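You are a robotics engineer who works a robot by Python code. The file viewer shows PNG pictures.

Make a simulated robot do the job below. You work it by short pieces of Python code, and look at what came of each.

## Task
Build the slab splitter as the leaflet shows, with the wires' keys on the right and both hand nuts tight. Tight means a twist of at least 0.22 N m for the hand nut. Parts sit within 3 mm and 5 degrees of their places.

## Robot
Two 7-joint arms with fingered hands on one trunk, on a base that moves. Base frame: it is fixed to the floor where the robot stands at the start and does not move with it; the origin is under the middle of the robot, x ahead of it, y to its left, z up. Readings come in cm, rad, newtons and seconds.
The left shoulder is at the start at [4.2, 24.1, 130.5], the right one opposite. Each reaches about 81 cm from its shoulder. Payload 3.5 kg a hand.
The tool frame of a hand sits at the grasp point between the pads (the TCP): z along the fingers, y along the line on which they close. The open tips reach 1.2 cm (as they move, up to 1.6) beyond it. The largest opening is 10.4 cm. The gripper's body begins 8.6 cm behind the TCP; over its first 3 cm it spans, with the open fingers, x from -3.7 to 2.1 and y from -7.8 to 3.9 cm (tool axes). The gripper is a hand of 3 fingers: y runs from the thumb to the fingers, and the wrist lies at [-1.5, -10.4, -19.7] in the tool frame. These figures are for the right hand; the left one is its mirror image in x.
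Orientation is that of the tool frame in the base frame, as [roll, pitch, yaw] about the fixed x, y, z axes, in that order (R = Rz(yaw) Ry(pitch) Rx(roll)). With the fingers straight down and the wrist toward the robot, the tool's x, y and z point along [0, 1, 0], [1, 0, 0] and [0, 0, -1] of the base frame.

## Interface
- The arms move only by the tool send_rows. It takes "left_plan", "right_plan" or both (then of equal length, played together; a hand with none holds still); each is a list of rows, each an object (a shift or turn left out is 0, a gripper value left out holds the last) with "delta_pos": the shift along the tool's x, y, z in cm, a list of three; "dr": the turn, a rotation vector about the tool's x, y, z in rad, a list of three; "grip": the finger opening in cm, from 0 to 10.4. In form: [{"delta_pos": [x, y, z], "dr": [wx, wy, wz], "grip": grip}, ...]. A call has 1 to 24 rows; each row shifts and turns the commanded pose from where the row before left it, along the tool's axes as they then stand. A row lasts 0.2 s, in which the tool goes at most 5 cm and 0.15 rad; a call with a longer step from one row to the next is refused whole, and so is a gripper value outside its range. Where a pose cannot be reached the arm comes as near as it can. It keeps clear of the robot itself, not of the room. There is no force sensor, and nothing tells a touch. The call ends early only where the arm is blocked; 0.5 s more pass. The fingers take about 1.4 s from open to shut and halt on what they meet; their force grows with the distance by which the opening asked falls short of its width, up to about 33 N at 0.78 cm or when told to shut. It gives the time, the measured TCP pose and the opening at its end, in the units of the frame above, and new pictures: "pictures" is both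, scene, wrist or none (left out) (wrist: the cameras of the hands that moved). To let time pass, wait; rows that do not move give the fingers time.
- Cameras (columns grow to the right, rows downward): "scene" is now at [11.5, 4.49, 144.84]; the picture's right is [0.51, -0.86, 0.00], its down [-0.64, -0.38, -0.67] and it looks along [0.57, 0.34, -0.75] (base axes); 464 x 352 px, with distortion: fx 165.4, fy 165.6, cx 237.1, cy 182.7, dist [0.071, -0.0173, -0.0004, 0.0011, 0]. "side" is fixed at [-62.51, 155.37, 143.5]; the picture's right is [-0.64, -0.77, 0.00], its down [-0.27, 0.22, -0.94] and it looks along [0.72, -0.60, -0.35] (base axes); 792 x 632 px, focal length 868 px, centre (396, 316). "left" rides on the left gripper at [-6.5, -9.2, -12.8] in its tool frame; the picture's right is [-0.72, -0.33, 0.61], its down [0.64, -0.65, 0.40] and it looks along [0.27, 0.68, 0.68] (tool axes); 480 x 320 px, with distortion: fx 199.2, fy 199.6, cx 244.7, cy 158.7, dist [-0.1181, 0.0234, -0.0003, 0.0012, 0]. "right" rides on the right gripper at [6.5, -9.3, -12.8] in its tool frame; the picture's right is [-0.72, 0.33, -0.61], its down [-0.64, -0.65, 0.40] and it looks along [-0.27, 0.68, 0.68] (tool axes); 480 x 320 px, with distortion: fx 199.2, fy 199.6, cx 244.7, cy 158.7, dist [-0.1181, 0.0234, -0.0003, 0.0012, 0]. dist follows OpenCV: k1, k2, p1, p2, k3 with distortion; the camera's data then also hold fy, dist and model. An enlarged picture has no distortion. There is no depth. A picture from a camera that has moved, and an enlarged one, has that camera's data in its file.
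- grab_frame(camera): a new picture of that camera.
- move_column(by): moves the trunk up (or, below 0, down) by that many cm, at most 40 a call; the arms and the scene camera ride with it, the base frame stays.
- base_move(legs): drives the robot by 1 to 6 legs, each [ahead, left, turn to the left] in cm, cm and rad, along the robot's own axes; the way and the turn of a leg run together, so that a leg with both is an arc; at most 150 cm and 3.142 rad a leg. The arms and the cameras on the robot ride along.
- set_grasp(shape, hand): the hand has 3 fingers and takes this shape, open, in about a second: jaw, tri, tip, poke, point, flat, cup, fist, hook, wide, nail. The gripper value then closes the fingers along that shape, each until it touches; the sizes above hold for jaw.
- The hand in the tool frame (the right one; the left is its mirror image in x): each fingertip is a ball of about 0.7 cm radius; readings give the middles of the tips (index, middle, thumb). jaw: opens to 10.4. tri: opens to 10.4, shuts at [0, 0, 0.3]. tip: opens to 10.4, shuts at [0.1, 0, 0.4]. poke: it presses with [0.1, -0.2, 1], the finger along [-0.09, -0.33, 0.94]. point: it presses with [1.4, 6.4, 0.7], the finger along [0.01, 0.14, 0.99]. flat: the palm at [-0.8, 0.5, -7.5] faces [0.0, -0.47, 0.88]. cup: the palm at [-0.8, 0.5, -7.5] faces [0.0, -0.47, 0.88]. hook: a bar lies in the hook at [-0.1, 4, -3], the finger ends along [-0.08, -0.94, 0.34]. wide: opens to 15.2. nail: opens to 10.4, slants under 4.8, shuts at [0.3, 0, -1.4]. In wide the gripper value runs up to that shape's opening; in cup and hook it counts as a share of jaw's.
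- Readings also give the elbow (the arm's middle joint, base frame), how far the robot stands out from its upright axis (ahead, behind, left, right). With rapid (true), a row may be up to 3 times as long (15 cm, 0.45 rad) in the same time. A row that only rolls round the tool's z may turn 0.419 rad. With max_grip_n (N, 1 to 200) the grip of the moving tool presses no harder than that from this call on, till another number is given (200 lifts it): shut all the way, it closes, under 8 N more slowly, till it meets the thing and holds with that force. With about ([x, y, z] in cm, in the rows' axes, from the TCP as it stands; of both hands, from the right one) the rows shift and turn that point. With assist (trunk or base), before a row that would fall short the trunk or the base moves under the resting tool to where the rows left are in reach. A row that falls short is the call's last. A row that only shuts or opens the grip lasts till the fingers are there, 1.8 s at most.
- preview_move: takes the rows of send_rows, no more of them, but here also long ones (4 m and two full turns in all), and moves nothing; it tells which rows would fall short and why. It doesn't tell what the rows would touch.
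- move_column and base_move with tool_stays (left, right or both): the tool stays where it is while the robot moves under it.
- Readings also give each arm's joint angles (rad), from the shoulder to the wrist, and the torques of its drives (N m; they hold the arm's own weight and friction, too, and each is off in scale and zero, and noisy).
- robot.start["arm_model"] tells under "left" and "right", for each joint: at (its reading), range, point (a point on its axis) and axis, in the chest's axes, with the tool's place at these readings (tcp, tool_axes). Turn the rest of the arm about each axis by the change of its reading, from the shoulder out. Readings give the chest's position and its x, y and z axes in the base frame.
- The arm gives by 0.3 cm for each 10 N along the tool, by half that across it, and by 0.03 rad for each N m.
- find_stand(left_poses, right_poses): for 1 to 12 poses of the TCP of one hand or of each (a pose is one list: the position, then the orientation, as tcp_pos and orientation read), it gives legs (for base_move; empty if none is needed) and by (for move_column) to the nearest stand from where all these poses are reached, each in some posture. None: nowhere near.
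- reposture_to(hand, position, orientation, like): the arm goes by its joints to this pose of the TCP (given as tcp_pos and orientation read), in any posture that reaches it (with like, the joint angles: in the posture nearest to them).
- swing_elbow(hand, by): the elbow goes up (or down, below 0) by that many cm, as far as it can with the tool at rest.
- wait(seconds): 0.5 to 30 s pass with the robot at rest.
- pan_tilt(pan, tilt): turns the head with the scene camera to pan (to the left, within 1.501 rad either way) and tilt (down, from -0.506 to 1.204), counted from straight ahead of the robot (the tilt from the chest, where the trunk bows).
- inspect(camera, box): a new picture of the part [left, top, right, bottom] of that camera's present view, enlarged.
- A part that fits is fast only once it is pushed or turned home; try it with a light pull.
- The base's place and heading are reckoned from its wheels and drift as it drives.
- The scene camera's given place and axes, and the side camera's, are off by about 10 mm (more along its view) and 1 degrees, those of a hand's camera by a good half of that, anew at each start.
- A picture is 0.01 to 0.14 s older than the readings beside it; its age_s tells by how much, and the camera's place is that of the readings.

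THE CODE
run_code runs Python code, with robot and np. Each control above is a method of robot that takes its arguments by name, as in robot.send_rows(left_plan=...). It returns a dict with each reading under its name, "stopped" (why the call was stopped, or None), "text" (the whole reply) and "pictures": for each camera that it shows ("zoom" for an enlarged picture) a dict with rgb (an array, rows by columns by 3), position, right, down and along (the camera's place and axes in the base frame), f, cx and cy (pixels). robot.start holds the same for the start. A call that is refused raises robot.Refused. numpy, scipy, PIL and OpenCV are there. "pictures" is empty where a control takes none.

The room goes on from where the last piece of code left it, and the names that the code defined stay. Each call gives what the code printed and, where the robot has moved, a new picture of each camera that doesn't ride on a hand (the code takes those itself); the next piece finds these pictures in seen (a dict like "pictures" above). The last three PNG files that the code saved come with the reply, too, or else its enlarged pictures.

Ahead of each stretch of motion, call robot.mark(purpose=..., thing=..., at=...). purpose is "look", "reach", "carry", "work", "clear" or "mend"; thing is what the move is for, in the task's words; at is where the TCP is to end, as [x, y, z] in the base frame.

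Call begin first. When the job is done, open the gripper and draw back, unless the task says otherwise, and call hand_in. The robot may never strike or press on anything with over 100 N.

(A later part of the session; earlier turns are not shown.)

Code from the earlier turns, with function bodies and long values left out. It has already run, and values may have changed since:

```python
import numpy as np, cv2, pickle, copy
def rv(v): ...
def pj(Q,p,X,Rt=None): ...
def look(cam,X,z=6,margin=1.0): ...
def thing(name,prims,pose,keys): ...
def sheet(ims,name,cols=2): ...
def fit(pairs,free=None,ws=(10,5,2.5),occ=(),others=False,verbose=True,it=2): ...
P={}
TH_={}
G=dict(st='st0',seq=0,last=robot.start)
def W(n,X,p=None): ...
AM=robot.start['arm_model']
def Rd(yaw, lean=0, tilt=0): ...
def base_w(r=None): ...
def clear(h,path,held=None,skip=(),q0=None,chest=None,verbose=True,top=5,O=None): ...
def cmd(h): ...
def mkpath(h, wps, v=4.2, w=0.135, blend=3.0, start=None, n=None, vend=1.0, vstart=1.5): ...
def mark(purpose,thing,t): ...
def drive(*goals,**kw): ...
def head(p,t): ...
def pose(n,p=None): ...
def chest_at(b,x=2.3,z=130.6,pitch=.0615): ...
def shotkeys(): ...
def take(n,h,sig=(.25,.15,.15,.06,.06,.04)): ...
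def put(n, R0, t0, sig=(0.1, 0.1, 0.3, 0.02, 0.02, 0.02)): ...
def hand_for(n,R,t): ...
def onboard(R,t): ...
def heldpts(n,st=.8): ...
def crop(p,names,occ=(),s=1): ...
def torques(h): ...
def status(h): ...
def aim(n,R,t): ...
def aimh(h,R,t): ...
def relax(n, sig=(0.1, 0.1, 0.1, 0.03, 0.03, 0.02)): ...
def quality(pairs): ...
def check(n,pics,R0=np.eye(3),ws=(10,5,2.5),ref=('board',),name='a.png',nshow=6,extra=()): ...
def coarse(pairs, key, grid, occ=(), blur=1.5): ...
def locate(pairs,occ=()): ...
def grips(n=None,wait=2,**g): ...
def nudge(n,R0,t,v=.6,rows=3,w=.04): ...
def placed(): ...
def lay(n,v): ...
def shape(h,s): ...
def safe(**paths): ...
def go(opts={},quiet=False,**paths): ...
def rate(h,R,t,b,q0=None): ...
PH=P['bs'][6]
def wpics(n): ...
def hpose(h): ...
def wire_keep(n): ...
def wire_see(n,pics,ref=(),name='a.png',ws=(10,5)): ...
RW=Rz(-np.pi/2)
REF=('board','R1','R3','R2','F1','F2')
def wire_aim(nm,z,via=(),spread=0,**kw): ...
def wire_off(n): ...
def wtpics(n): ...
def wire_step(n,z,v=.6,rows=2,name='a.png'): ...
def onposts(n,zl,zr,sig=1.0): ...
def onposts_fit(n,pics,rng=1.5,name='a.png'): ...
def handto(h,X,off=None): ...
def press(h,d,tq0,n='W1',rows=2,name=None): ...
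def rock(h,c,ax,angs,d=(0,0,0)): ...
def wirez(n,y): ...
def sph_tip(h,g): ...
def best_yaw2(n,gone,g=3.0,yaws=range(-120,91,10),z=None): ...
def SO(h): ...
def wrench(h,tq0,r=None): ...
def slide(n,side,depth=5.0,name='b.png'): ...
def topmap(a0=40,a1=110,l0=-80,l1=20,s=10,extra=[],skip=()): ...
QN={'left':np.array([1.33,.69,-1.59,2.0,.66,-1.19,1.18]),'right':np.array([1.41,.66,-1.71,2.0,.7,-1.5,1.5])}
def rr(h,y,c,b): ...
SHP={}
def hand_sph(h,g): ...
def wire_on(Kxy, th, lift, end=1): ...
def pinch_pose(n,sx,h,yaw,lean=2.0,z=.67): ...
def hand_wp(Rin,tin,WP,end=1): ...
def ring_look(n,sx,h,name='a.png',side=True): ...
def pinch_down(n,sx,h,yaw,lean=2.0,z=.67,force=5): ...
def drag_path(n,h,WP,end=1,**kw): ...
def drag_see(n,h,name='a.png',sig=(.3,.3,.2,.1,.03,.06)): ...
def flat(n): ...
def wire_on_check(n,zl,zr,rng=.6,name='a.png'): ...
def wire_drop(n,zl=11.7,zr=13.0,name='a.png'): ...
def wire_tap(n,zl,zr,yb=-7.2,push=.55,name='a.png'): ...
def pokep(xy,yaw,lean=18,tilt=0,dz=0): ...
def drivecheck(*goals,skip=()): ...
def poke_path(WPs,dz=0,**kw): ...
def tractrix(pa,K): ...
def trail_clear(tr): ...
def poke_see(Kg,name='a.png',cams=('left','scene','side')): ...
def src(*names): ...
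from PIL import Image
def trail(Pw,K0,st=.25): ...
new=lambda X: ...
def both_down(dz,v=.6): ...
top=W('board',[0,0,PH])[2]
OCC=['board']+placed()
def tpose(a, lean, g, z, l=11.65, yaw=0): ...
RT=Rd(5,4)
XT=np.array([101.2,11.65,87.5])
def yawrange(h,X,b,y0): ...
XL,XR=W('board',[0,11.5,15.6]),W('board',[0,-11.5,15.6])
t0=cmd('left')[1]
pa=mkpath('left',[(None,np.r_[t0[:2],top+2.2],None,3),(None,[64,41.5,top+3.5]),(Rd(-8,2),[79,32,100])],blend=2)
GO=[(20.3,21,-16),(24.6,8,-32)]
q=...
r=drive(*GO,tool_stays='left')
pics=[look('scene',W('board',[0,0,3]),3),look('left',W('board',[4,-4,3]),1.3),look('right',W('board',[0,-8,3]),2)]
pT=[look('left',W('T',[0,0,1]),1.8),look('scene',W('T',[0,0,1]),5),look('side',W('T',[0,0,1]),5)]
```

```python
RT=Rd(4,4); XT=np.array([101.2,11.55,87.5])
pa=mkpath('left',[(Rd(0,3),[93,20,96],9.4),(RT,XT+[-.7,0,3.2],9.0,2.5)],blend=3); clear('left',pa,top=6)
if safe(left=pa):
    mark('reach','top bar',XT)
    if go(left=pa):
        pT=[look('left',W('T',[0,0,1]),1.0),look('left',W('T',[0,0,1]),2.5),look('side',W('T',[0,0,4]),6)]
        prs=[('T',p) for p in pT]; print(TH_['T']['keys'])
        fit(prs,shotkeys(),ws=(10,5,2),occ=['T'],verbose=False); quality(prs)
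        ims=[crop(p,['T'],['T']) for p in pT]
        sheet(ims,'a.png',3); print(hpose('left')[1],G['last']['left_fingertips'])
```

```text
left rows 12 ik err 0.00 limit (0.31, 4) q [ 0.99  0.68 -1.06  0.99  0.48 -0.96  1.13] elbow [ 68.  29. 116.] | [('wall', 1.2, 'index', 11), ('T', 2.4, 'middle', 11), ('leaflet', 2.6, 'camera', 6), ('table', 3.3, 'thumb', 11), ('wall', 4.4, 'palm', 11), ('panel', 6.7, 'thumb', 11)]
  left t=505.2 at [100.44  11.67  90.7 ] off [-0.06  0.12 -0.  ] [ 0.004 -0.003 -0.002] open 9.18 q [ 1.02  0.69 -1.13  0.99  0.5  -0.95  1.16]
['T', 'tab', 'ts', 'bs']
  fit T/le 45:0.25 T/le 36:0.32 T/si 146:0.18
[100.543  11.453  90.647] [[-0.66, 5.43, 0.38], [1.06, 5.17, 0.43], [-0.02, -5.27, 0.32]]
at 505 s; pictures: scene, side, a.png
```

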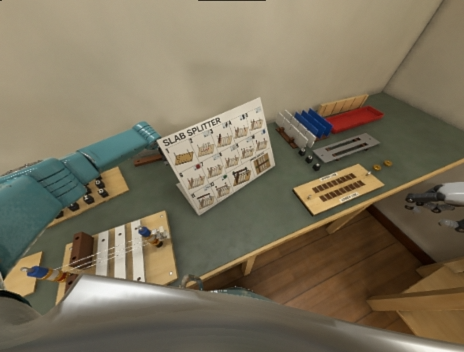

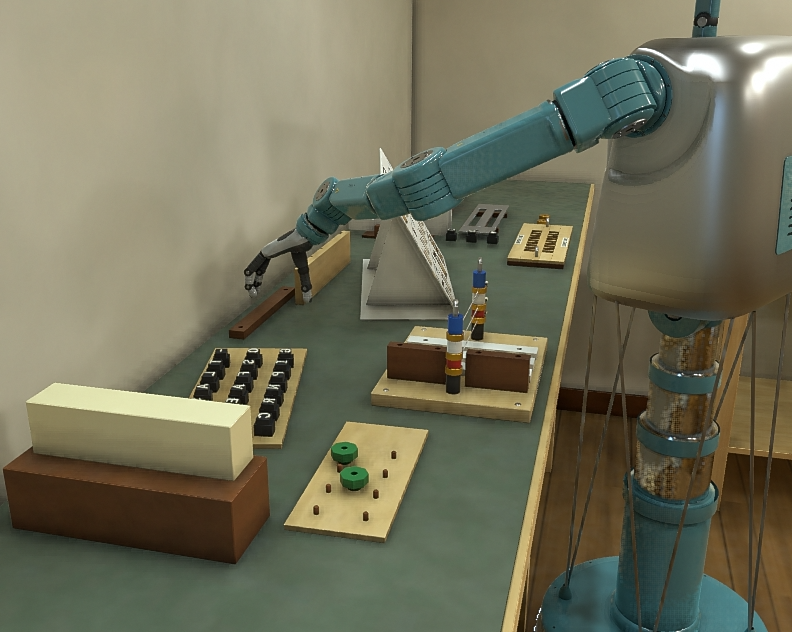

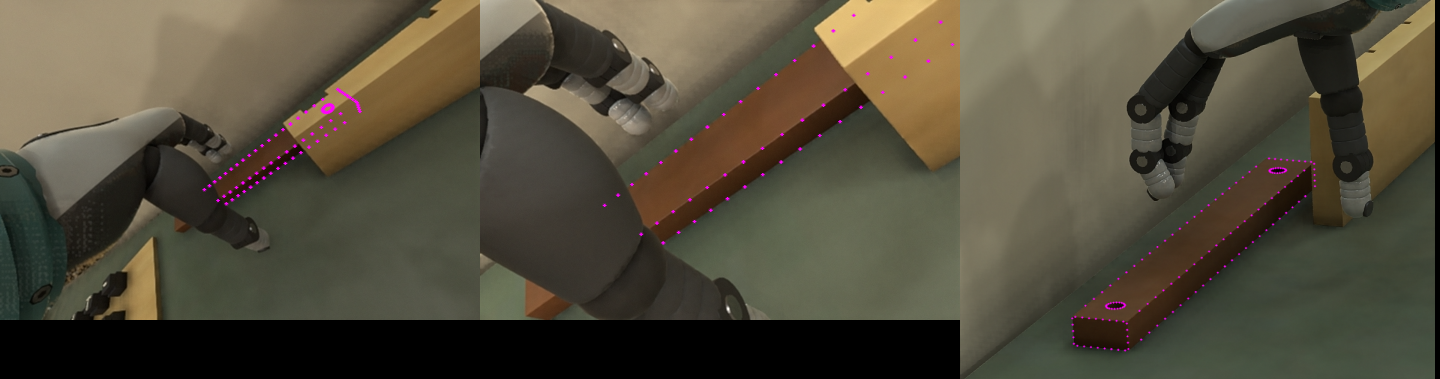

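```python
tq=torques('left')
R1_=Rd(0,3.2); Rh,th=aimh('left',R1_,np.array([101.12,11.5,87.45]))
pa=mkpath('left',[(Rh,th+[0,0,1.6]),(Rh,th)],v=1.2,blend=.6,vend=.7)
mark('reach','top bar',th); go(left=pa); print(wrench('left',tq).round(1))
R,t=hpose('left'); print(t.round(2),(np.array(G['last']['left_fingertips'])@R.T+t).round(2))
pT=[look('left',W('T',[0,0,1]),1.0),look('left',W('T',[0,0,1]),2.5),look('side',W('T',[0,0,4]),6)]
sheet([crop(p,['T'],['T']) for p in pT],'a.png',3)
```

```text
left t=506.1 at [101.25  11.37  87.57] off [ 0.05 -0.02  0.07] [ 0.003 -0.    -0.001] open 9.18 q [ 1.    0.63 -1.13  0.81  0.56 -0.79  1.02]
[-0.4  0.8  0.3]
[101.25  11.37  87.57] [[106.69  10.71  87.49]
 [106.43  12.43  87.42]
 [ 96.    11.35  86.97]]
at 506 s; pictures: scene, side, a.png
```

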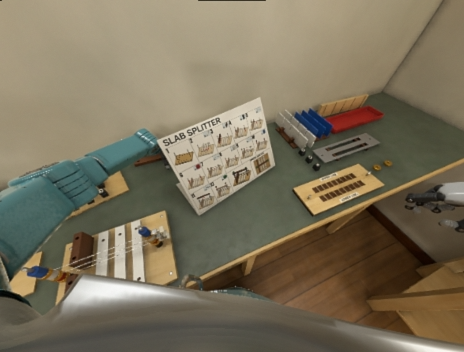

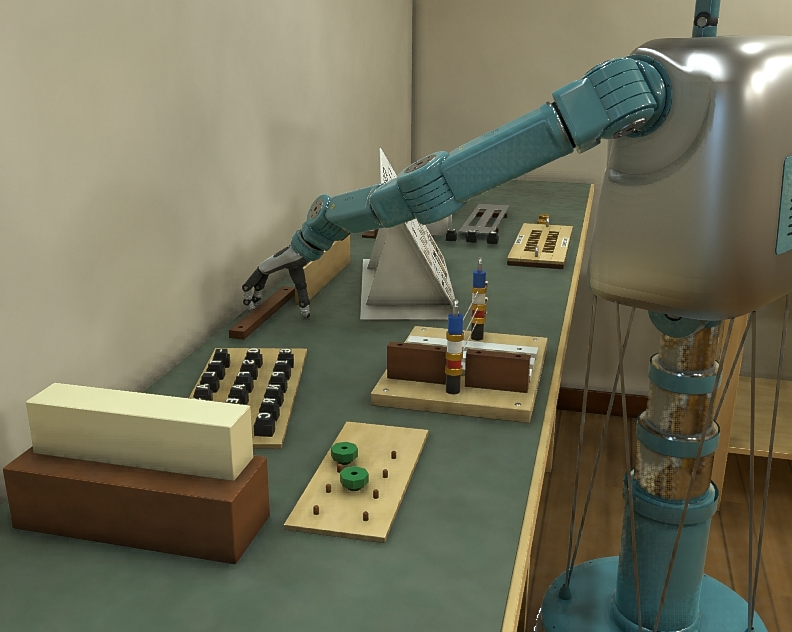

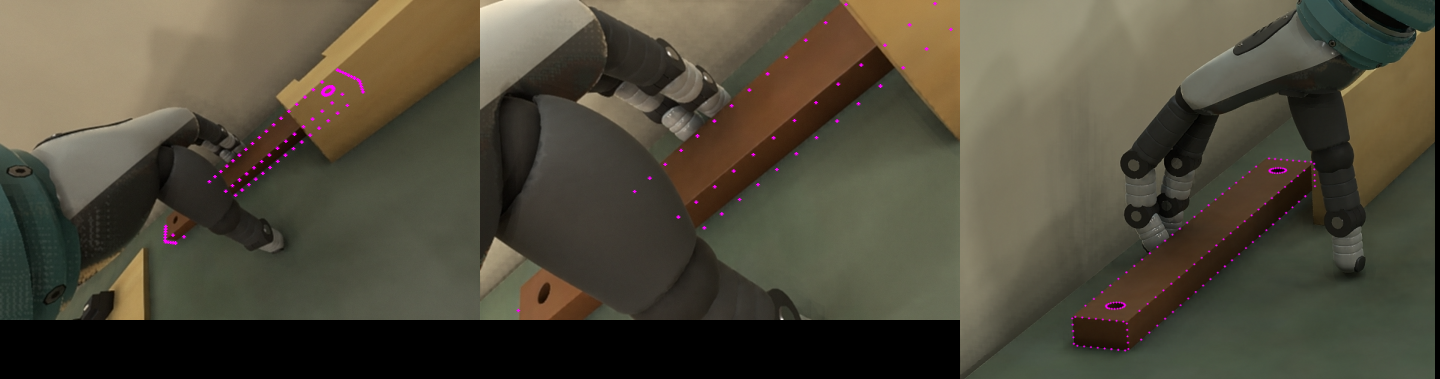

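```python
thing('panel_',lambda Q:[('box',98.6,100.5,-27.9,4.1,0,7.5,'tbsL')],lambda Q,p:(np.eye(3),np.array([0,0,Q['tab'][0]])),[])
prs=[('T',p) for p in pT]
print(P[G['st']],shotkeys())
fit(prs,shotkeys(),ws=(20,10,5,2),occ=['T','panel_'],verbose=False); quality(prs); print(P[G['st']],[P[k] for k in shotkeys()[1:]])
R,t=hpose('left'); tp=np.array(G['last']['left_fingertips'])@R.T+t; print(t.round(2),tp.round(2))
ims=[crop(p,['T','panel_'],['T','panel_']) for p in pT]
p=look('side',tp.mean(0),6); im=p['rgb'].copy()
for u in pj(P,p,tp): cv2.circle(im,tuple(np.round(u[:2]).astype(int).tolist()),20,(255,0,255),1)
sheet(ims,'a.png',3); Image.fromarray(im).save('b.png')
```

```text
[ 0.45  -0.39  -0.016] ['st16', 'nscene242', 'nleft242', 'nright242']
  fit T/le 40:0.18 T/le 29:0.33 T/si 145:0.19
[ 0.277 -0.234 -0.015] [array([0., 0., 0., 0., 0., 0.]), array([ 0.001, -0.002, -0.043, -0.   ,  0.001,  0.   ]), array([0., 0., 0., 0., 0., 0.])]
[101.06  11.58  87.51] [[106.5   10.92  87.42]
 [106.24  12.64  87.36]
 [ 95.81  11.55  86.92]]
at 506 s; pictures: a.png, b.png
```

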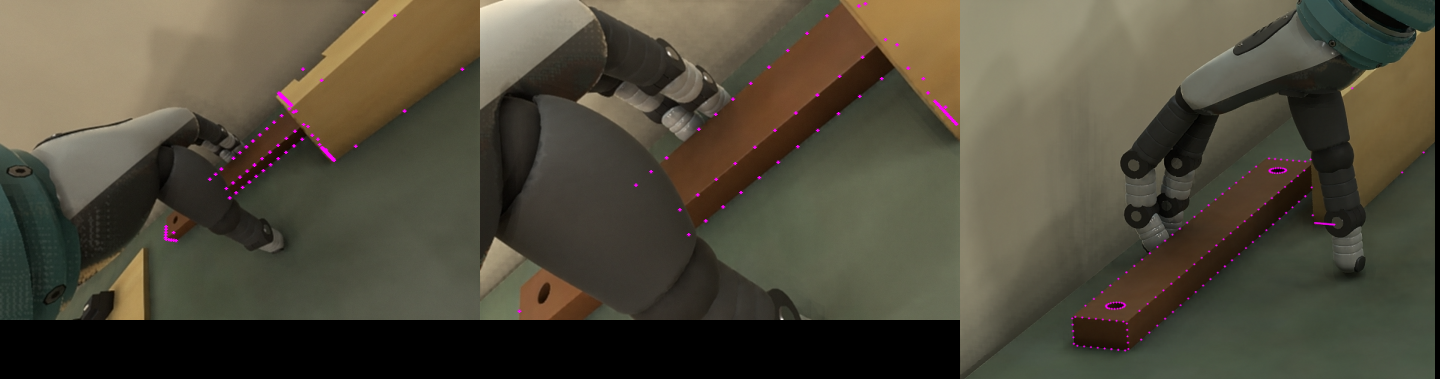

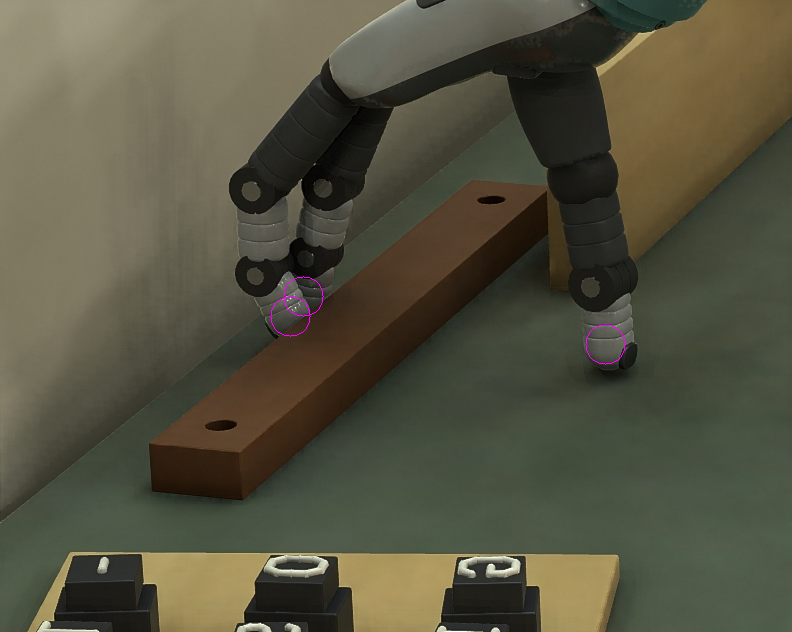

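```python
R2_=Rd(4,1.5); Rh,th=aimh('left',R2_,np.array([102.1,11.5,87.25])); Rc,tc=cmd('left')
pa=[]
for i,u in enumerate(np.linspace(0,1,7)[1:]):
    uu=min(1,u*1.6); rr=cv2.Rodrigues(Rc.T@Rh)[0].ravel()
    pa.append((Rc@rv(rr*u),np.r_[tc[:2]+(th-tc)[:2]*u**1.5,tc[2]+(th-tc)[2]*uu],9.0+(3.2-9.0)*u))
clear('left',pa,skip=['T'])
mark('reach','top bar',th); go(opts={'max_grip_n':20},left=pa); grips(20,wait=1,left=0); print(wrench('left',tq).round(1))
R,t=hpose('left'); tp=np.array(G['last']['left_fingertips'])@R.T+t; print(tp.round(2))
c=(tp[:2].mean(0)+tp[2])/2
lay('T',[c[0],11.65,np.radians(-90+4)]); k=TH_['T']['k']
pT=[look('left',W('T',[0,0,1]),1.0),look('left',W('T',[0,0,1]),2.5),look('side',W('T',[0,0,2]),6),look('scene',W('T',[-8,0,1]),6)]
prs=[('T',p) for p in pT[:3]]
for rg in(1,.3): coarse(prs,k,{0:(rg,11),1:(rg,11),2:(rg/12,11)},['T','panel_'])
fit(prs,[k]+shotkeys()[1:],ws=(8,4,2),occ=['T','panel_'],verbose=False); quality(prs); print(P[k],np.degrees(P[k][2]))
sheet([crop(p,['T'],['T','panel_']) for p in pT],'a.png',2)
```

```text
left rows 6 ik err 0.00 limit (0.56, 4) q [ 1.05  0.52 -1.06  0.6   0.57 -0.78  0.96] elbow [ 68.  24. 116.] | [('table', 0.1, 'thumb', 4), ('wall', 0.8, 'index', 0), ('wall', 2.5, 'palm', 5), ('leaflet', 3.6, 'forearm', 5), ('panel', 5.7, 'thumb', 5)]
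  left t=507.8 at [102.13  11.44  87.28] off [ 0.07 -0.08  0.04] [-0.002 -0.004 -0.002] open 3.48 q [ 1.06  0.53 -1.11  0.6   0.6  -0.77  0.97]
  grip left 2.69 [[-0.61, 1.98, 0.33], [1.04, 2.05, 0.36], [0.05, -1.9, 0.29]] None
[ 0.1  1.  -1. ]
[[104.16  10.96  87.01]
 [104.12  12.61  86.97]
 [100.25  11.35  86.92]]
  fit T/le 68:0.24 T/le 55:0.22 T/si 92:0.16
[102.262  11.565  -1.543] -88.39049551341111
at 509 s; pictures: scene, side, a.png
```

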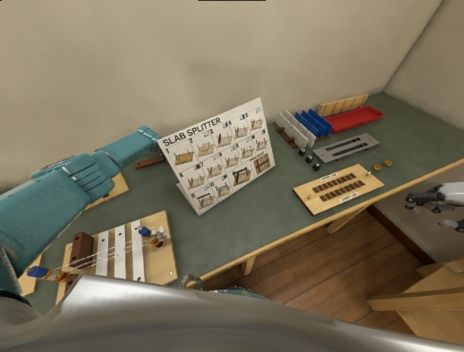

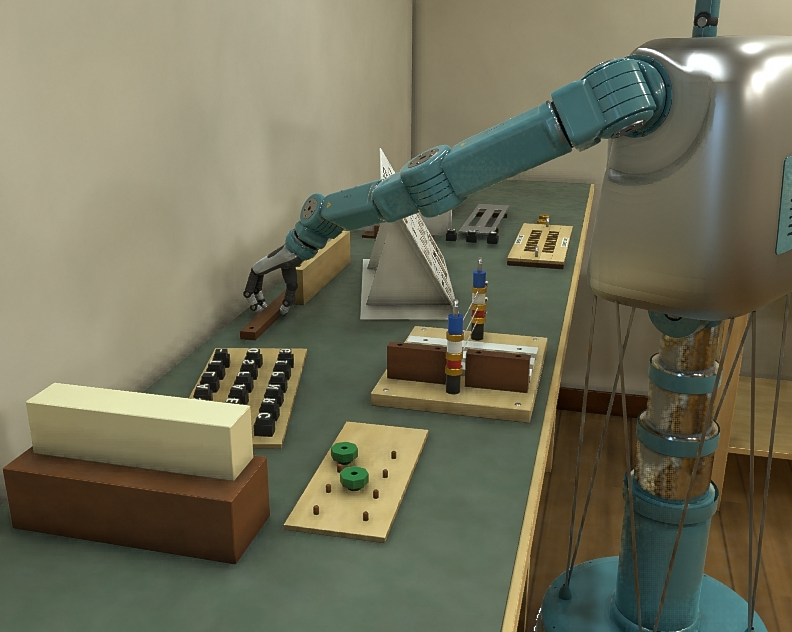

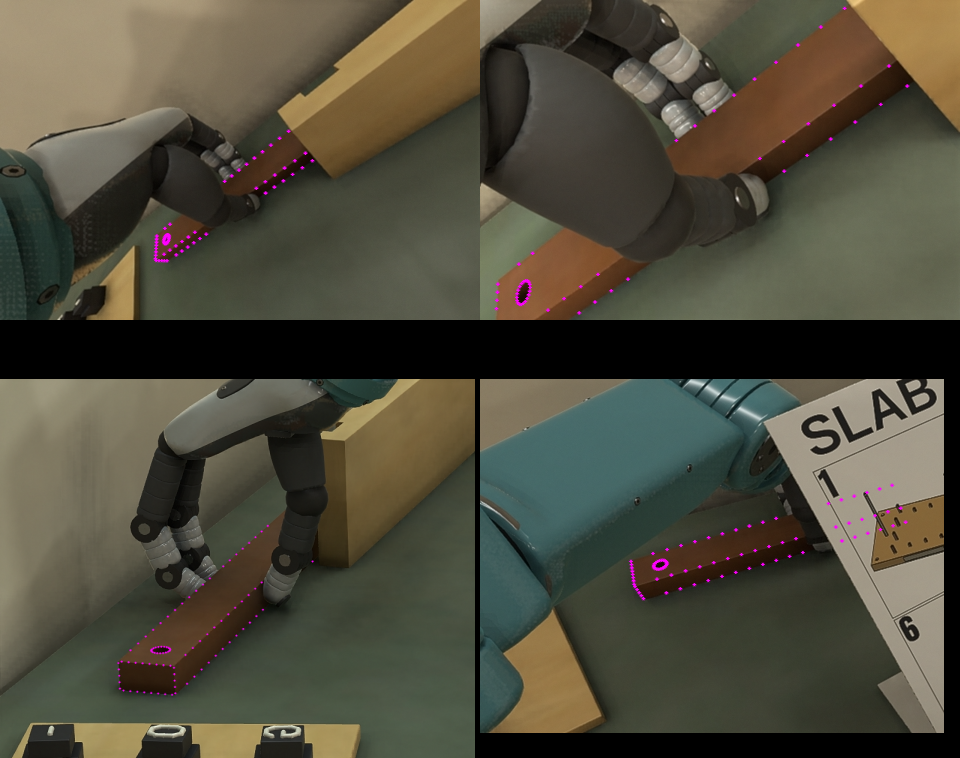

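```python
take('T','left',(.2,.2,.2,.05,.05,.05))
Rc,tc=cmd('left')
pa=mkpath('left',[(None,tc+[.15,.6,2],None,1.5),(None,tc+[0,8,5],None,3),(Rd(3,1.5),[95,23,98]),(Rd(2,1.5),[84,26,107.6])],blend=2,v=3.6,vstart=.8); clear('left',pa,heldpts('T'),top=7)
if safe(left=pa):
    mark('carry','top bar',pa[-1][1])
    if go(left=pa):
        b=base_w(); GO=[(6,21,np.degrees(b[2]))]; print(drivecheck(*GO))
        pT=[look('left',W('T',[0,0,1]),1.0),look('side',W('T',[0,0,1]),4)]
        sheet([crop(p,['T'],['T']) for p in pT],'a.png',2)
        Rt,tt=hand_for('T',*onboard(RW,[0,0,PH+.3]))
        for b in[(6,21,-32),(8,24,-32)]:
            print(b,[np.round(rate('left',R,t,b)[1:5],2) for R,t in((Rt,tt),(Rt,tt+[0,0,3]),(Rd(10),W('N2',[0,0,1.7])))],'L/left',yawrange('left',XL,b,-30),'L/right',yawrange('left',XR,b,-40))
```

```text
left rows 13 ik err 0.00 limit (0.35, 4) q [ 0.84  1.62 -0.92  2.16  0.87 -1.21  1.32] elbow [ 58.  51. 131.] | [('panel', 0.5, 'HELD', 0), ('table', 0.9, 'HELD', 0), ('table', 1.1, 'middle', 0), ('wall', 1.8, 'index', 1), ('wall', 2.4, 'palm', 1), ('letters', 3.2, 'HELD', 2), ('leaflet', 3.9, 'forearm', 0)]
  left t=511.8 at [ 83.93  26.1  107.43] off [-0.07  0.1  -0.17] [ 0.001 -0.001 -0.002] open 2.63 q [ 0.89  1.62 -0.97  2.17  0.86 -1.2   1.33]
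max a 24.2 [(('left', 'board'), 4.2), (('left', 'leaflet'), 5.5), (('left', 'B2'), 6.1), (('left', 'B1'), 8.0), (('left', 'W3'), 8.6)]
4.1577908855524575
(6, 21, -32) [array([ 0.  ,  0.21,  4.  , 22.14]), array([ 0.  ,  0.19,  4.  , 22.  ]), array([ 0.  ,  0.79,  1.  , 31.26])] L/left [60, -185] L/right [80, -195]
(8, 24, -32) [array([ 0.  ,  0.18,  4.  , 19.76]), array([ 0.  ,  0.15,  4.  , 19.61]), array([ 0.  ,  0.78,  3.  , 31.34])] L/left [50, -205] L/right [75, -205]
at 512 s; pictures: scene, side, a.png
```

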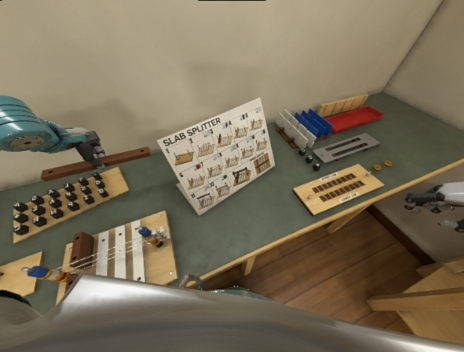

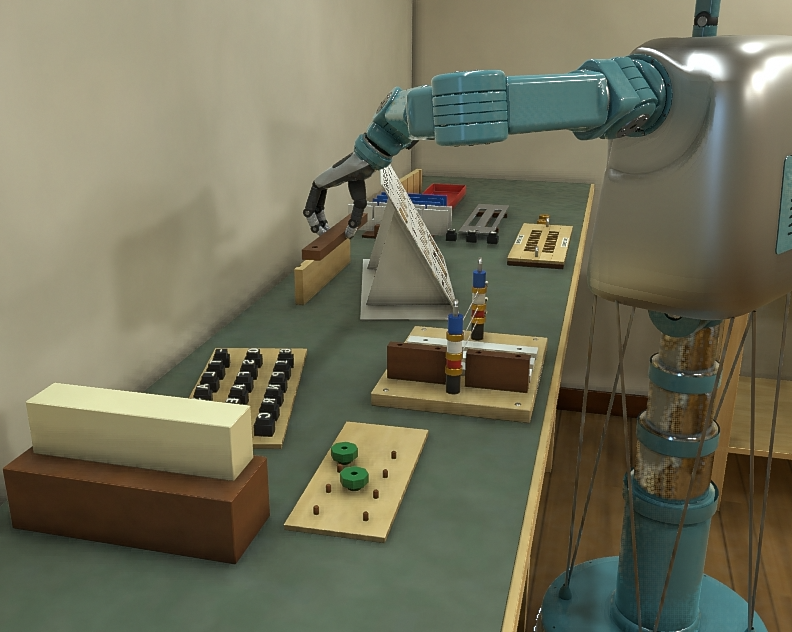

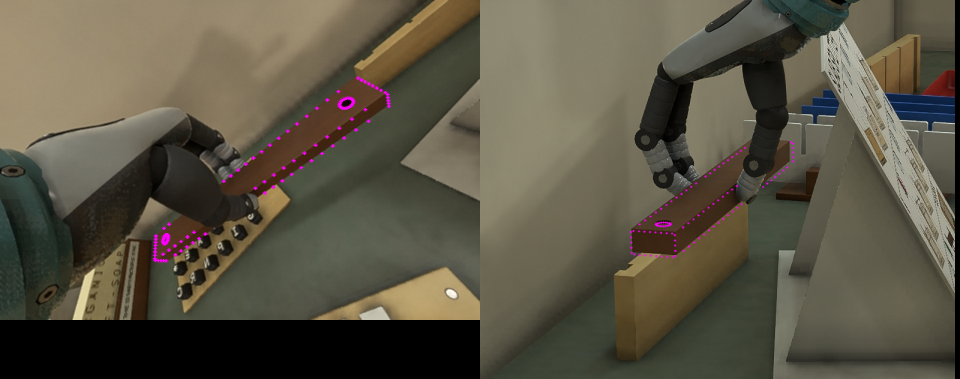

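```python
b=base_w(); GO=[(3.8,20,np.degrees(b[2]))]; c=drivecheck(*GO)
if c>2:
    mark('carry','top bar',W('board',[0,0,PH+4])); r=drive(*GO); head(.62,.75)
    pics=[look('scene',W('board',[0,0,5]),4),look('left',W('board',[0,0,3]),1.3),look('right',W('board',[0,0,7]),5)]
    locate([(m,p) for m in REF for p in pics],OCC+['T'])
    sheet([crop(p,list(REF)+['T'],OCC+['T']) for p in pics],'b.png',3)
```

```text
max a 24.1 [(('left', 'board'), 3.3), (('left', 'leaflet'), 5.5), (('left', 'B2'), 5.8), (('left', 'B1'), 6.9), (('left', 'W3'), 8.4)]
base [ 3.484 19.912 -0.557] None []
  fit board/sc 118:0.35 board/le 55:0.38 board/ri 68:0.56 R1/sc 151:0.27 R1/le 116:0.30 R1/ri 84:0.91 R3/sc 151:0.24 R3/le 96:0.23 R3/ri 93:1.40 R2/sc 151:0.16 R2/le 125:0.31 R2/ri 88:1.27 F1/sc 146:0.21 F1/le 100:0.26 F1/ri 13:0.51 F2/sc 150:0.28 F2/le 118:0.21 F2/ri 1:0.08
  moved by [ 0.    -0.2    0.006] base [ 3.29  20.202 -0.559]
at 515 s; pictures: scene, side, b.png
```

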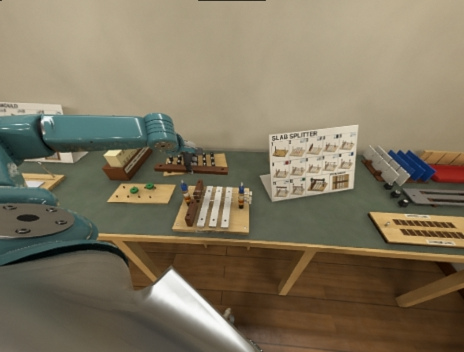

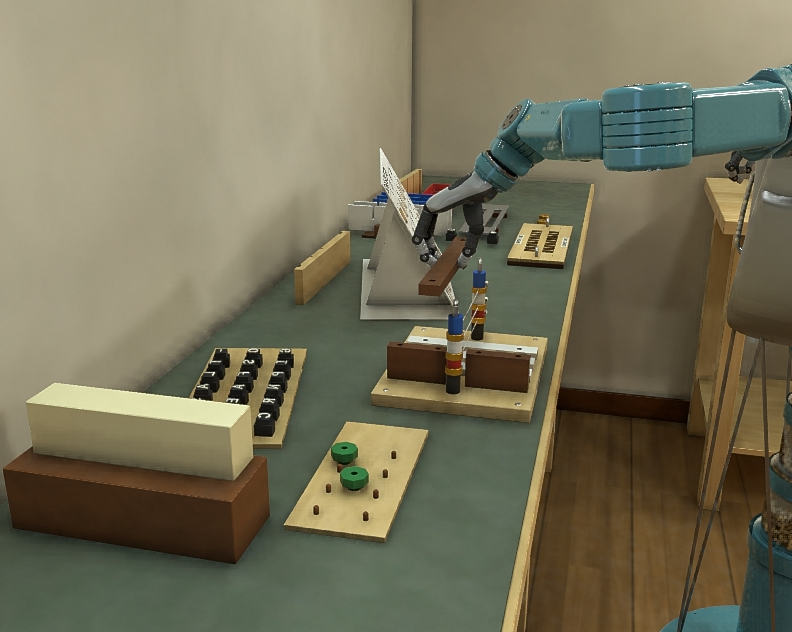

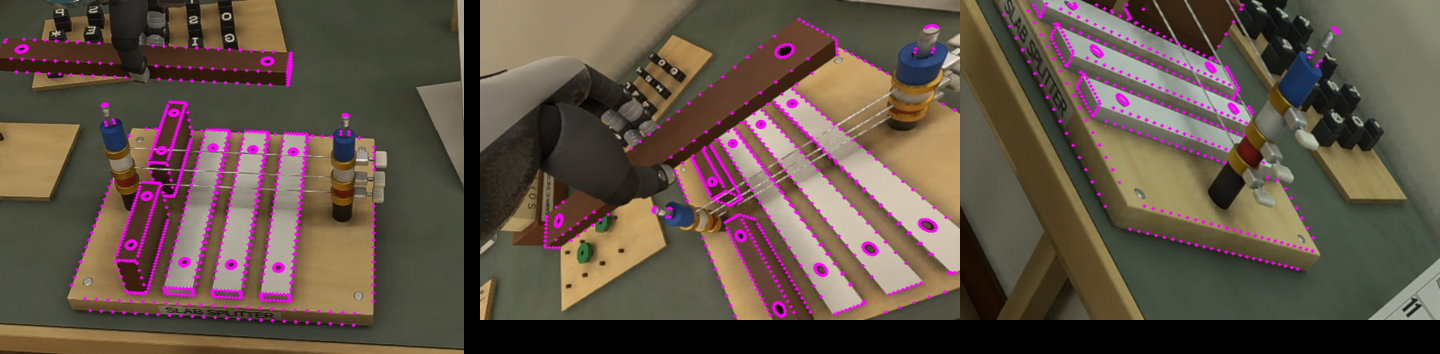

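```python
locate([(m,p) for m in REF for p in pics[:2]],OCC+['T'])
def Tpics():
    a,k_=W('T',[-11.5,0,0]),W('T',[11.5,0,0])
    return [look('left',k_,2.5),look('left',a,2.5),look('side',a),look('side',k_),look('scene',W('board',[0,0,9]),5),look('left',W('board',[0,0,6]),1.2)]
def Tcheck(ws=(8,4,2)):
    t,r=check('T',Tpics(),RW,ws=ws,ref=REF)
    Rb,tb=pose('board'); o=[Rb.T@(W('T',[11.5*s,0,0])-tb)-[0,-11.5*s,0] for s in(-1,1)]; print('  holes off: left',o[0].round(2),'right',o[1].round(2)); return o
relax('T',(.2,.2,.2,.03,.03,.03)); Tcheck()
Rh,th=aim('T',*onboard(RW,[0,0,PH+1.0]))
pa=mkpath('left',[(Rh,th+[0,.5,1.2]),(Rh,th,None,1.5)],v=3,blend=1.5); clear('left',pa,heldpts('T'))
if safe(left=pa):
    mark('carry','top bar',th); go(left=pa); relax('T',(.15,.15,.2,.03,.03,.03)); o=Tcheck()
```

```text
fit board/sc 118:0.37 board/le 55:0.37 R1/sc 151:0.28 R1/le 116:0.28 R3/sc 151:0.25 R3/le 96:0.19 R2/sc 151:0.17 R2/le 125:0.29 F1/sc 146:0.21 F1/le 99:0.23 F2/sc 150:0.27 F2/le 118:0.18
  moved by [0. 0. 0.] base [ 3.309 20.137 -0.558]
  fit T/le 59:0.18 T/le 51:0.19 T/si 105:0.14 T/si 110:0.14 T/sc 99:0.22 T/le 116:0.22 board/le 9:0.60 board/le 19:0.36 board/sc 68:0.30 board/le 55:0.32 R1/le 48:0.20 R1/sc 125:0.28 R1/le 116:0.29 R3/le 32:0.21 R3/sc 125:0.21 R3/le 96:0.23 R2/le 11:0.19 R2/sc 136:0.13 R2/le 125:0.27 F1/sc 146:0.22 F1/le 99:0.21 F2/sc 140:0.43 F2/le 120:0.25
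  T at [ 1.938  7.381 18.056] deg [ 0.39  0.02 -0.43] | k [ 0.02   0.02   0.007 -0.007  0.001 -0.001] sd [0.009 0.007 0.009]
  holes off: left [ 2.02  7.38 18.14] right [ 1.85  7.38 17.98]
left rows 5 ik err 0.00 limit (0.3, 4) q [ 0.91  1.36 -0.99  2.2   0.71 -1.45  1.46] elbow [ 41.  59. 126.] | [('board', 0.9, 'HELD', 4), ('B1', 3.5, 'HELD', 4), ('B2', 3.5, 'HELD', 4), ('board', 5.4, 'middle', 0), ('W3', 6.1, 'HELD', 4)]
  left t=516.7 at [ 60.71  30.82 105.23] off [-0.09  0.09  0.07] [-0.001 -0.     0.002] open 2.58 q [ 0.89  1.36 -0.96  2.21  0.71 -1.45  1.46]
  fit T/le 59:0.26 T/le 51:0.22 T/si 114:0.21 T/si 119:0.20 T/sc 130:0.17 T/le 116:0.27 board/le 7:0.45 board/le 13:0.78 board/sc 52:0.39 board/le 40:0.36 R1/le 11:0.23 R1/sc 124:0.24 R1/le 94:0.17 R3/le 1:2.27 R3/sc 125:0.22 R3/le 94:0.31 R2/le 5:0.15 R2/sc 134:0.13 R2/le 83:0.23 F1/le 41:0.39 F1/sc 120:0.19 F1/le 41:0.28 F2/le 72:0.41 F2/sc 141:0.38 F2/le 109:0.13
  T at [ 0.028  0.03  15.769] deg [-0.07  0.07  0.11] | k [-0.001 -0.001 -0.005  0.001 -0.001  0.001] sd [0.011 0.008 0.011]
  holes off: left [ 0.01  0.03 15.76] right [ 0.05  0.03 15.78]
at 517 s; pictures: scene, side, a.png
```

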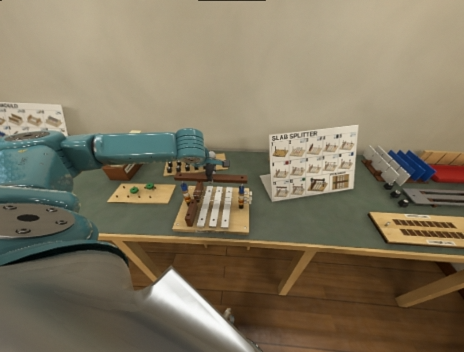

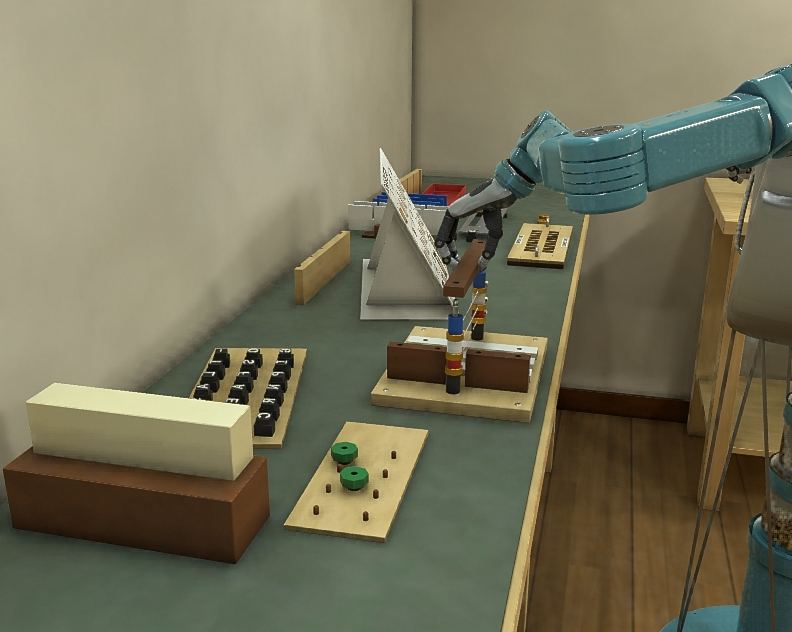

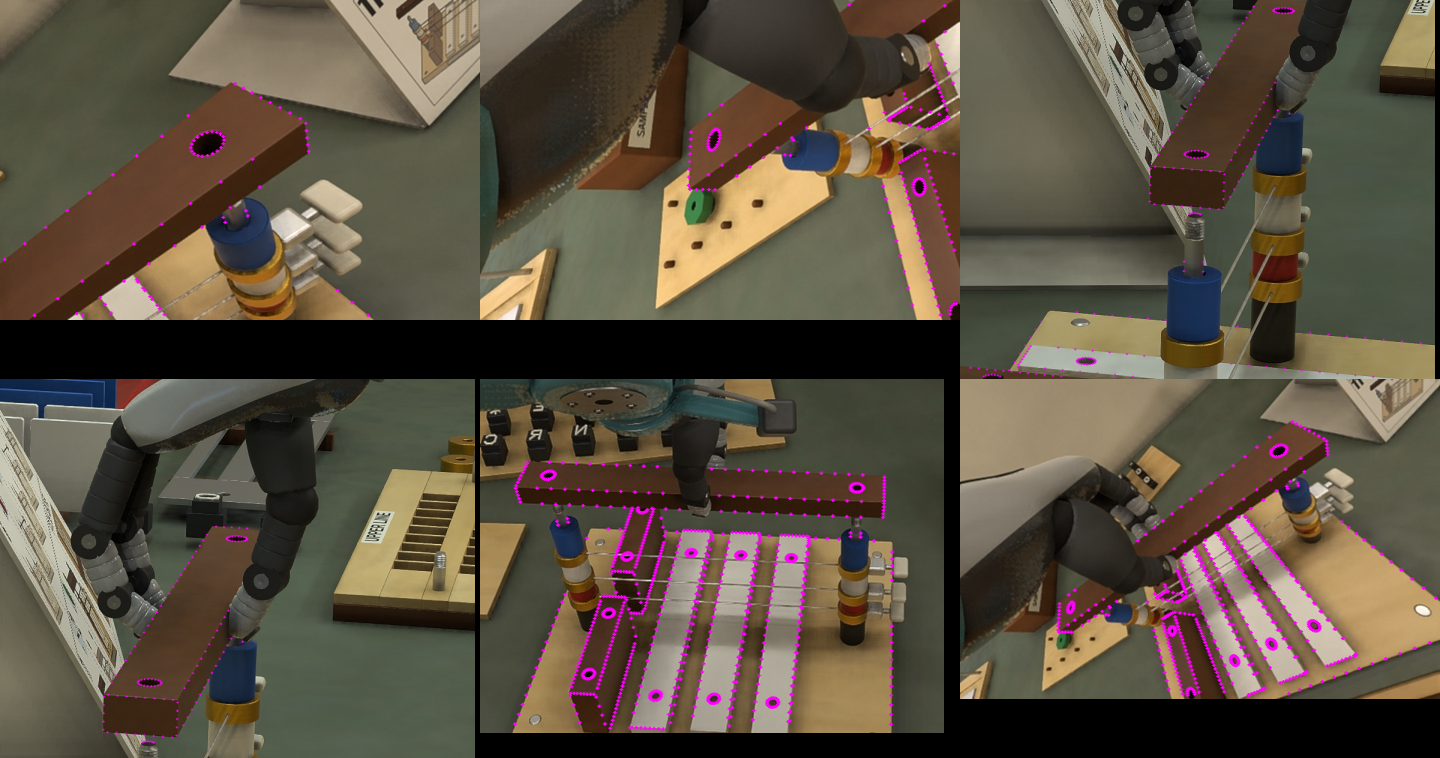

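```python
tq=torques('left'); mark('work','top bar',aim('T',*onboard(RW,[0,0,12.2]))[1])
nudge('T',RW,[0,0,14.1],v=.6,rows=3); print(wrench('left',tq).round(1)); o=Tcheck((6,3,2))
if max(o[0][2],o[1][2])<14.35 and max(np.hypot(*x[:2]) for x in o)<.12:
    nudge('T',RW,[0,0,13.1],v=.45,rows=3); print(wrench('left',tq).round(1)); o=Tcheck((6,3,2))
```

```text
[ 0.6 -0.5 -0.2]
  fit T/le 59:0.23 T/le 51:0.22 T/si 113:0.19 T/si 119:0.20 T/sc 129:0.13 T/le 116:0.25 board/le 3:0.05 board/le 10:0.82 board/sc 47:0.43 board/le 31:0.35 R1/le 11:0.16 R1/sc 124:0.24 R1/le 91:0.18 R3/le 1:2.15 R3/sc 125:0.22 R3/le 91:0.35 R2/le 7:0.08 R2/sc 129:0.14 R2/le 75:0.24 F1/le 26:0.52 F1/sc 95:0.25 F1/le 29:0.58 F2/le 82:0.45 F2/sc 141:0.38 F2/le 105:0.17
  T at [-0.046 -0.072 14.078] deg [-0.09  0.09  0.05] | k [0.002 0.006 0.005 0.001 0.    0.   ] sd [0.011 0.009 0.011]
  holes off: left [-0.06 -0.07 14.06] right [-0.04 -0.07 14.1 ]
[ 2.3 -0.6 -1.6]
  fit T/le 59:0.21 T/le 47:0.18 T/si 97:0.25 T/si 112:0.23 T/sc 126:0.17 T/le 112:0.25 board/le 13:0.27 board/le 18:0.56 board/sc 50:0.37 board/le 46:0.25 R1/le 9:0.21 R1/sc 113:0.26 R1/le 88:0.14 R3/sc 113:0.23 R3/le 88:0.27 R2/le 8:0.11 R2/sc 120:0.11 R2/le 71:0.25 F1/le 21:0.37 F1/sc 88:0.25 F1/le 25:0.49 F2/le 79:0.40 F2/sc 141:0.40 F2/le 99:0.15
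  T at [ 0.062 -0.06  12.988] deg [-0.04 -0.14  0.03] | k [-0.005  0.005  0.012 -0.004 -0.    -0.   ] sd [0.011 0.008 0.01 ]
  holes off: left [ 0.06 -0.06 12.98] right [ 0.07 -0.06 13.  ]
at 519 s; pictures: scene, side, a.png
```

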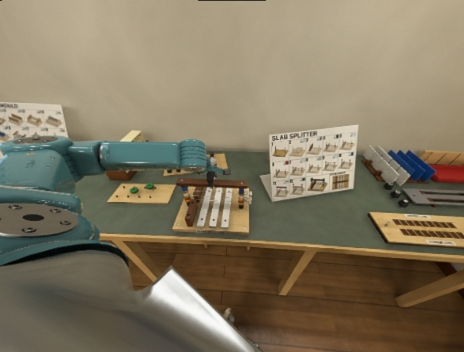

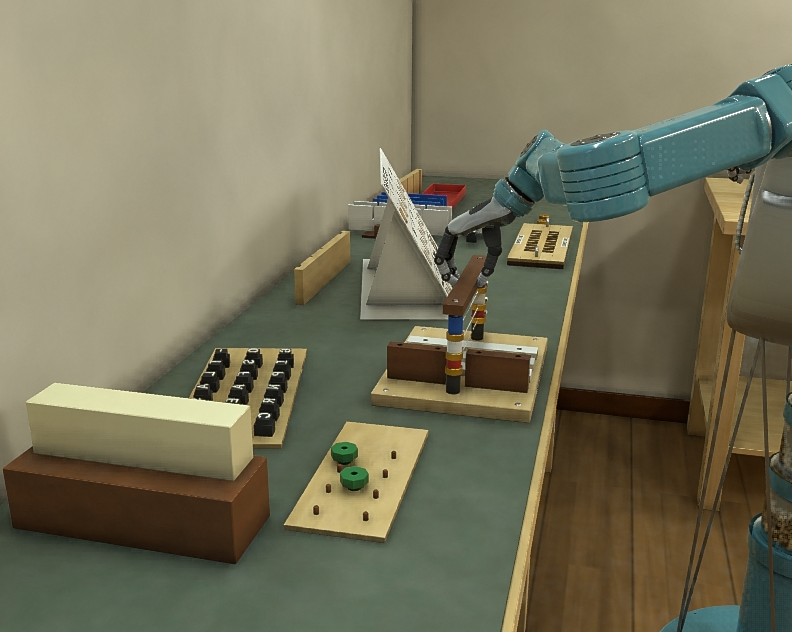

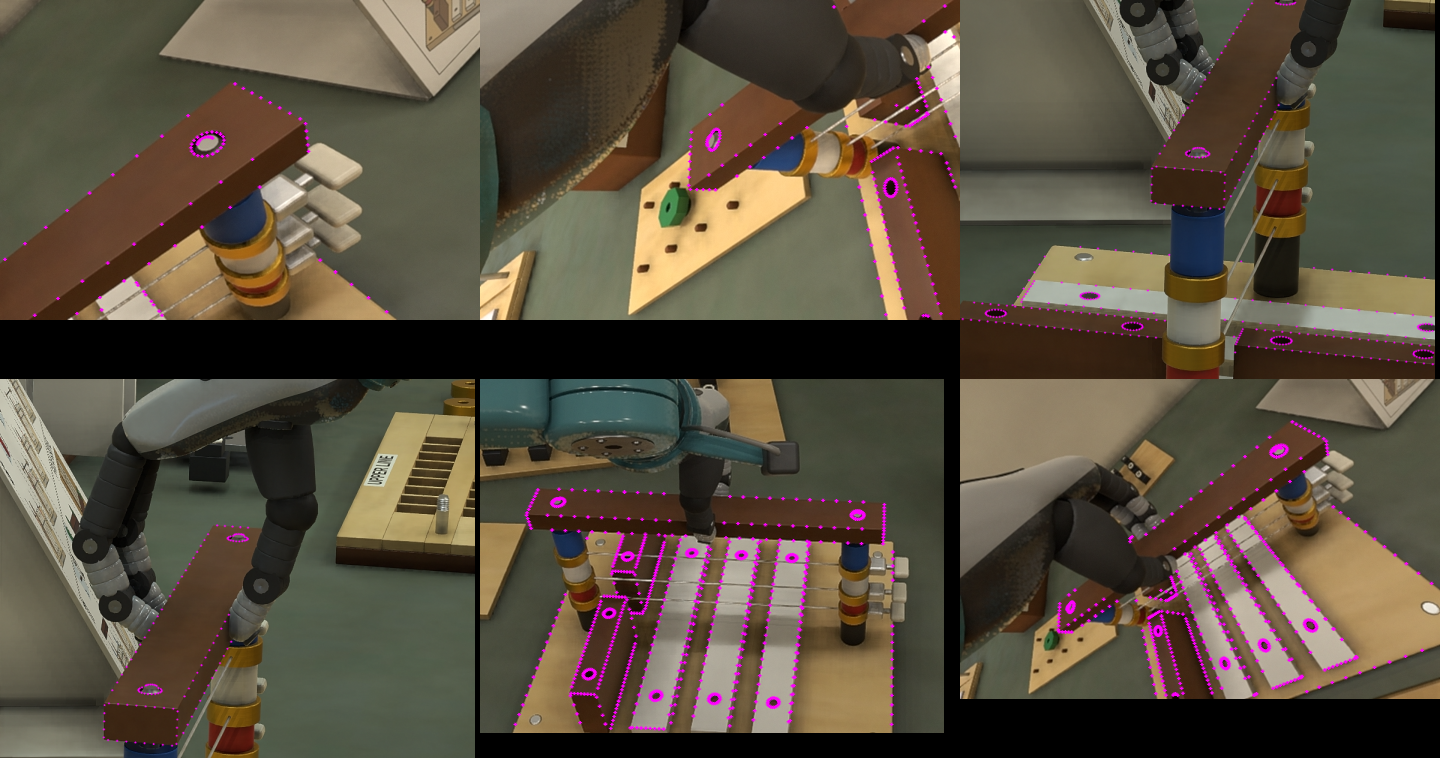

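```python
nudge('T',RW,[0,0,12.08],v=.45,rows=3); print(wrench('left',tq).round(1)); o=Tcheck((6,3,2))
if max(o[0][2],o[1][2])<12.32:
    mark('clear','top bar',cmd('left')[1]+[0,0,4]); grips(None,wait=0,left=4.4)
    put('T',RW,[0,0,12.2],(.08,.08,.2,.01,.01,.01)); o=Tcheck((6,3,2)); OCC=['board']+placed()
```

```text
[ 4.  -2.4 -2.1]
  fit T/le 55:0.22 T/le 47:0.34 T/si 89:0.32 T/si 110:0.29 T/sc 121:0.30 T/le 107:0.28 board/le 12:0.40 board/le 17:0.69 board/sc 49:0.39 board/le 45:0.34 R1/le 10:0.25 R1/sc 109:0.24 R1/le 87:0.17 R3/sc 110:0.21 R3/le 87:0.40 R2/le 10:0.07 R2/sc 118:0.12 R2/le 69:0.25 F1/le 23:0.90 F1/sc 90:0.24 F1/le 31:0.24 F2/le 82:0.37 F2/sc 141:0.37 F2/le 97:0.15
  T at [-0.045 -0.005 12.223] deg [ 0.01 -0.14 -0.01] | k [ 0.034 -0.015 -0.04  -0.     0.001  0.001] sd [0.011 0.008 0.011]
  holes off: left [-0.04 -0.   12.22] right [-0.05 -0.   12.22]
  grip left 4.32 [[-0.56, 2.88, 0.4], [1.14, 2.93, 0.45], [0.0, -3.01, 0.38]] None
  fit T/le 52:0.28 T/le 46:0.36 T/si 118:0.23 T/si 132:0.23 T/sc 121:0.36 T/le 107:0.31 board/le 12:0.39 board/le 16:0.64 board/sc 49:0.35 board/le 45:0.29 R1/le 8:0.14 R1/sc 109:0.26 R1/le 87:0.21 R3/sc 110:0.19 R3/le 86:0.31 R2/le 7:0.06 R2/sc 102:0.10 R2/le 68:0.23 F1/le 16:0.26 F1/sc 92:0.25 F1/le 27:0.46 F2/le 73:0.35 F2/sc 141:0.40 F2/le 95:0.14
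  T at [-0.087 -0.003 12.227] deg [-0.01 -0.09 -0.  ] | k [-0.087 -0.003  0.027 -0.    -0.002 -0.   ] sd [0.006 0.01  0.006]
  holes off: left [-0.09 -0.   12.23] right [-0.09 -0.   12.23]
at 521 s; pictures: scene, side, a.png
```

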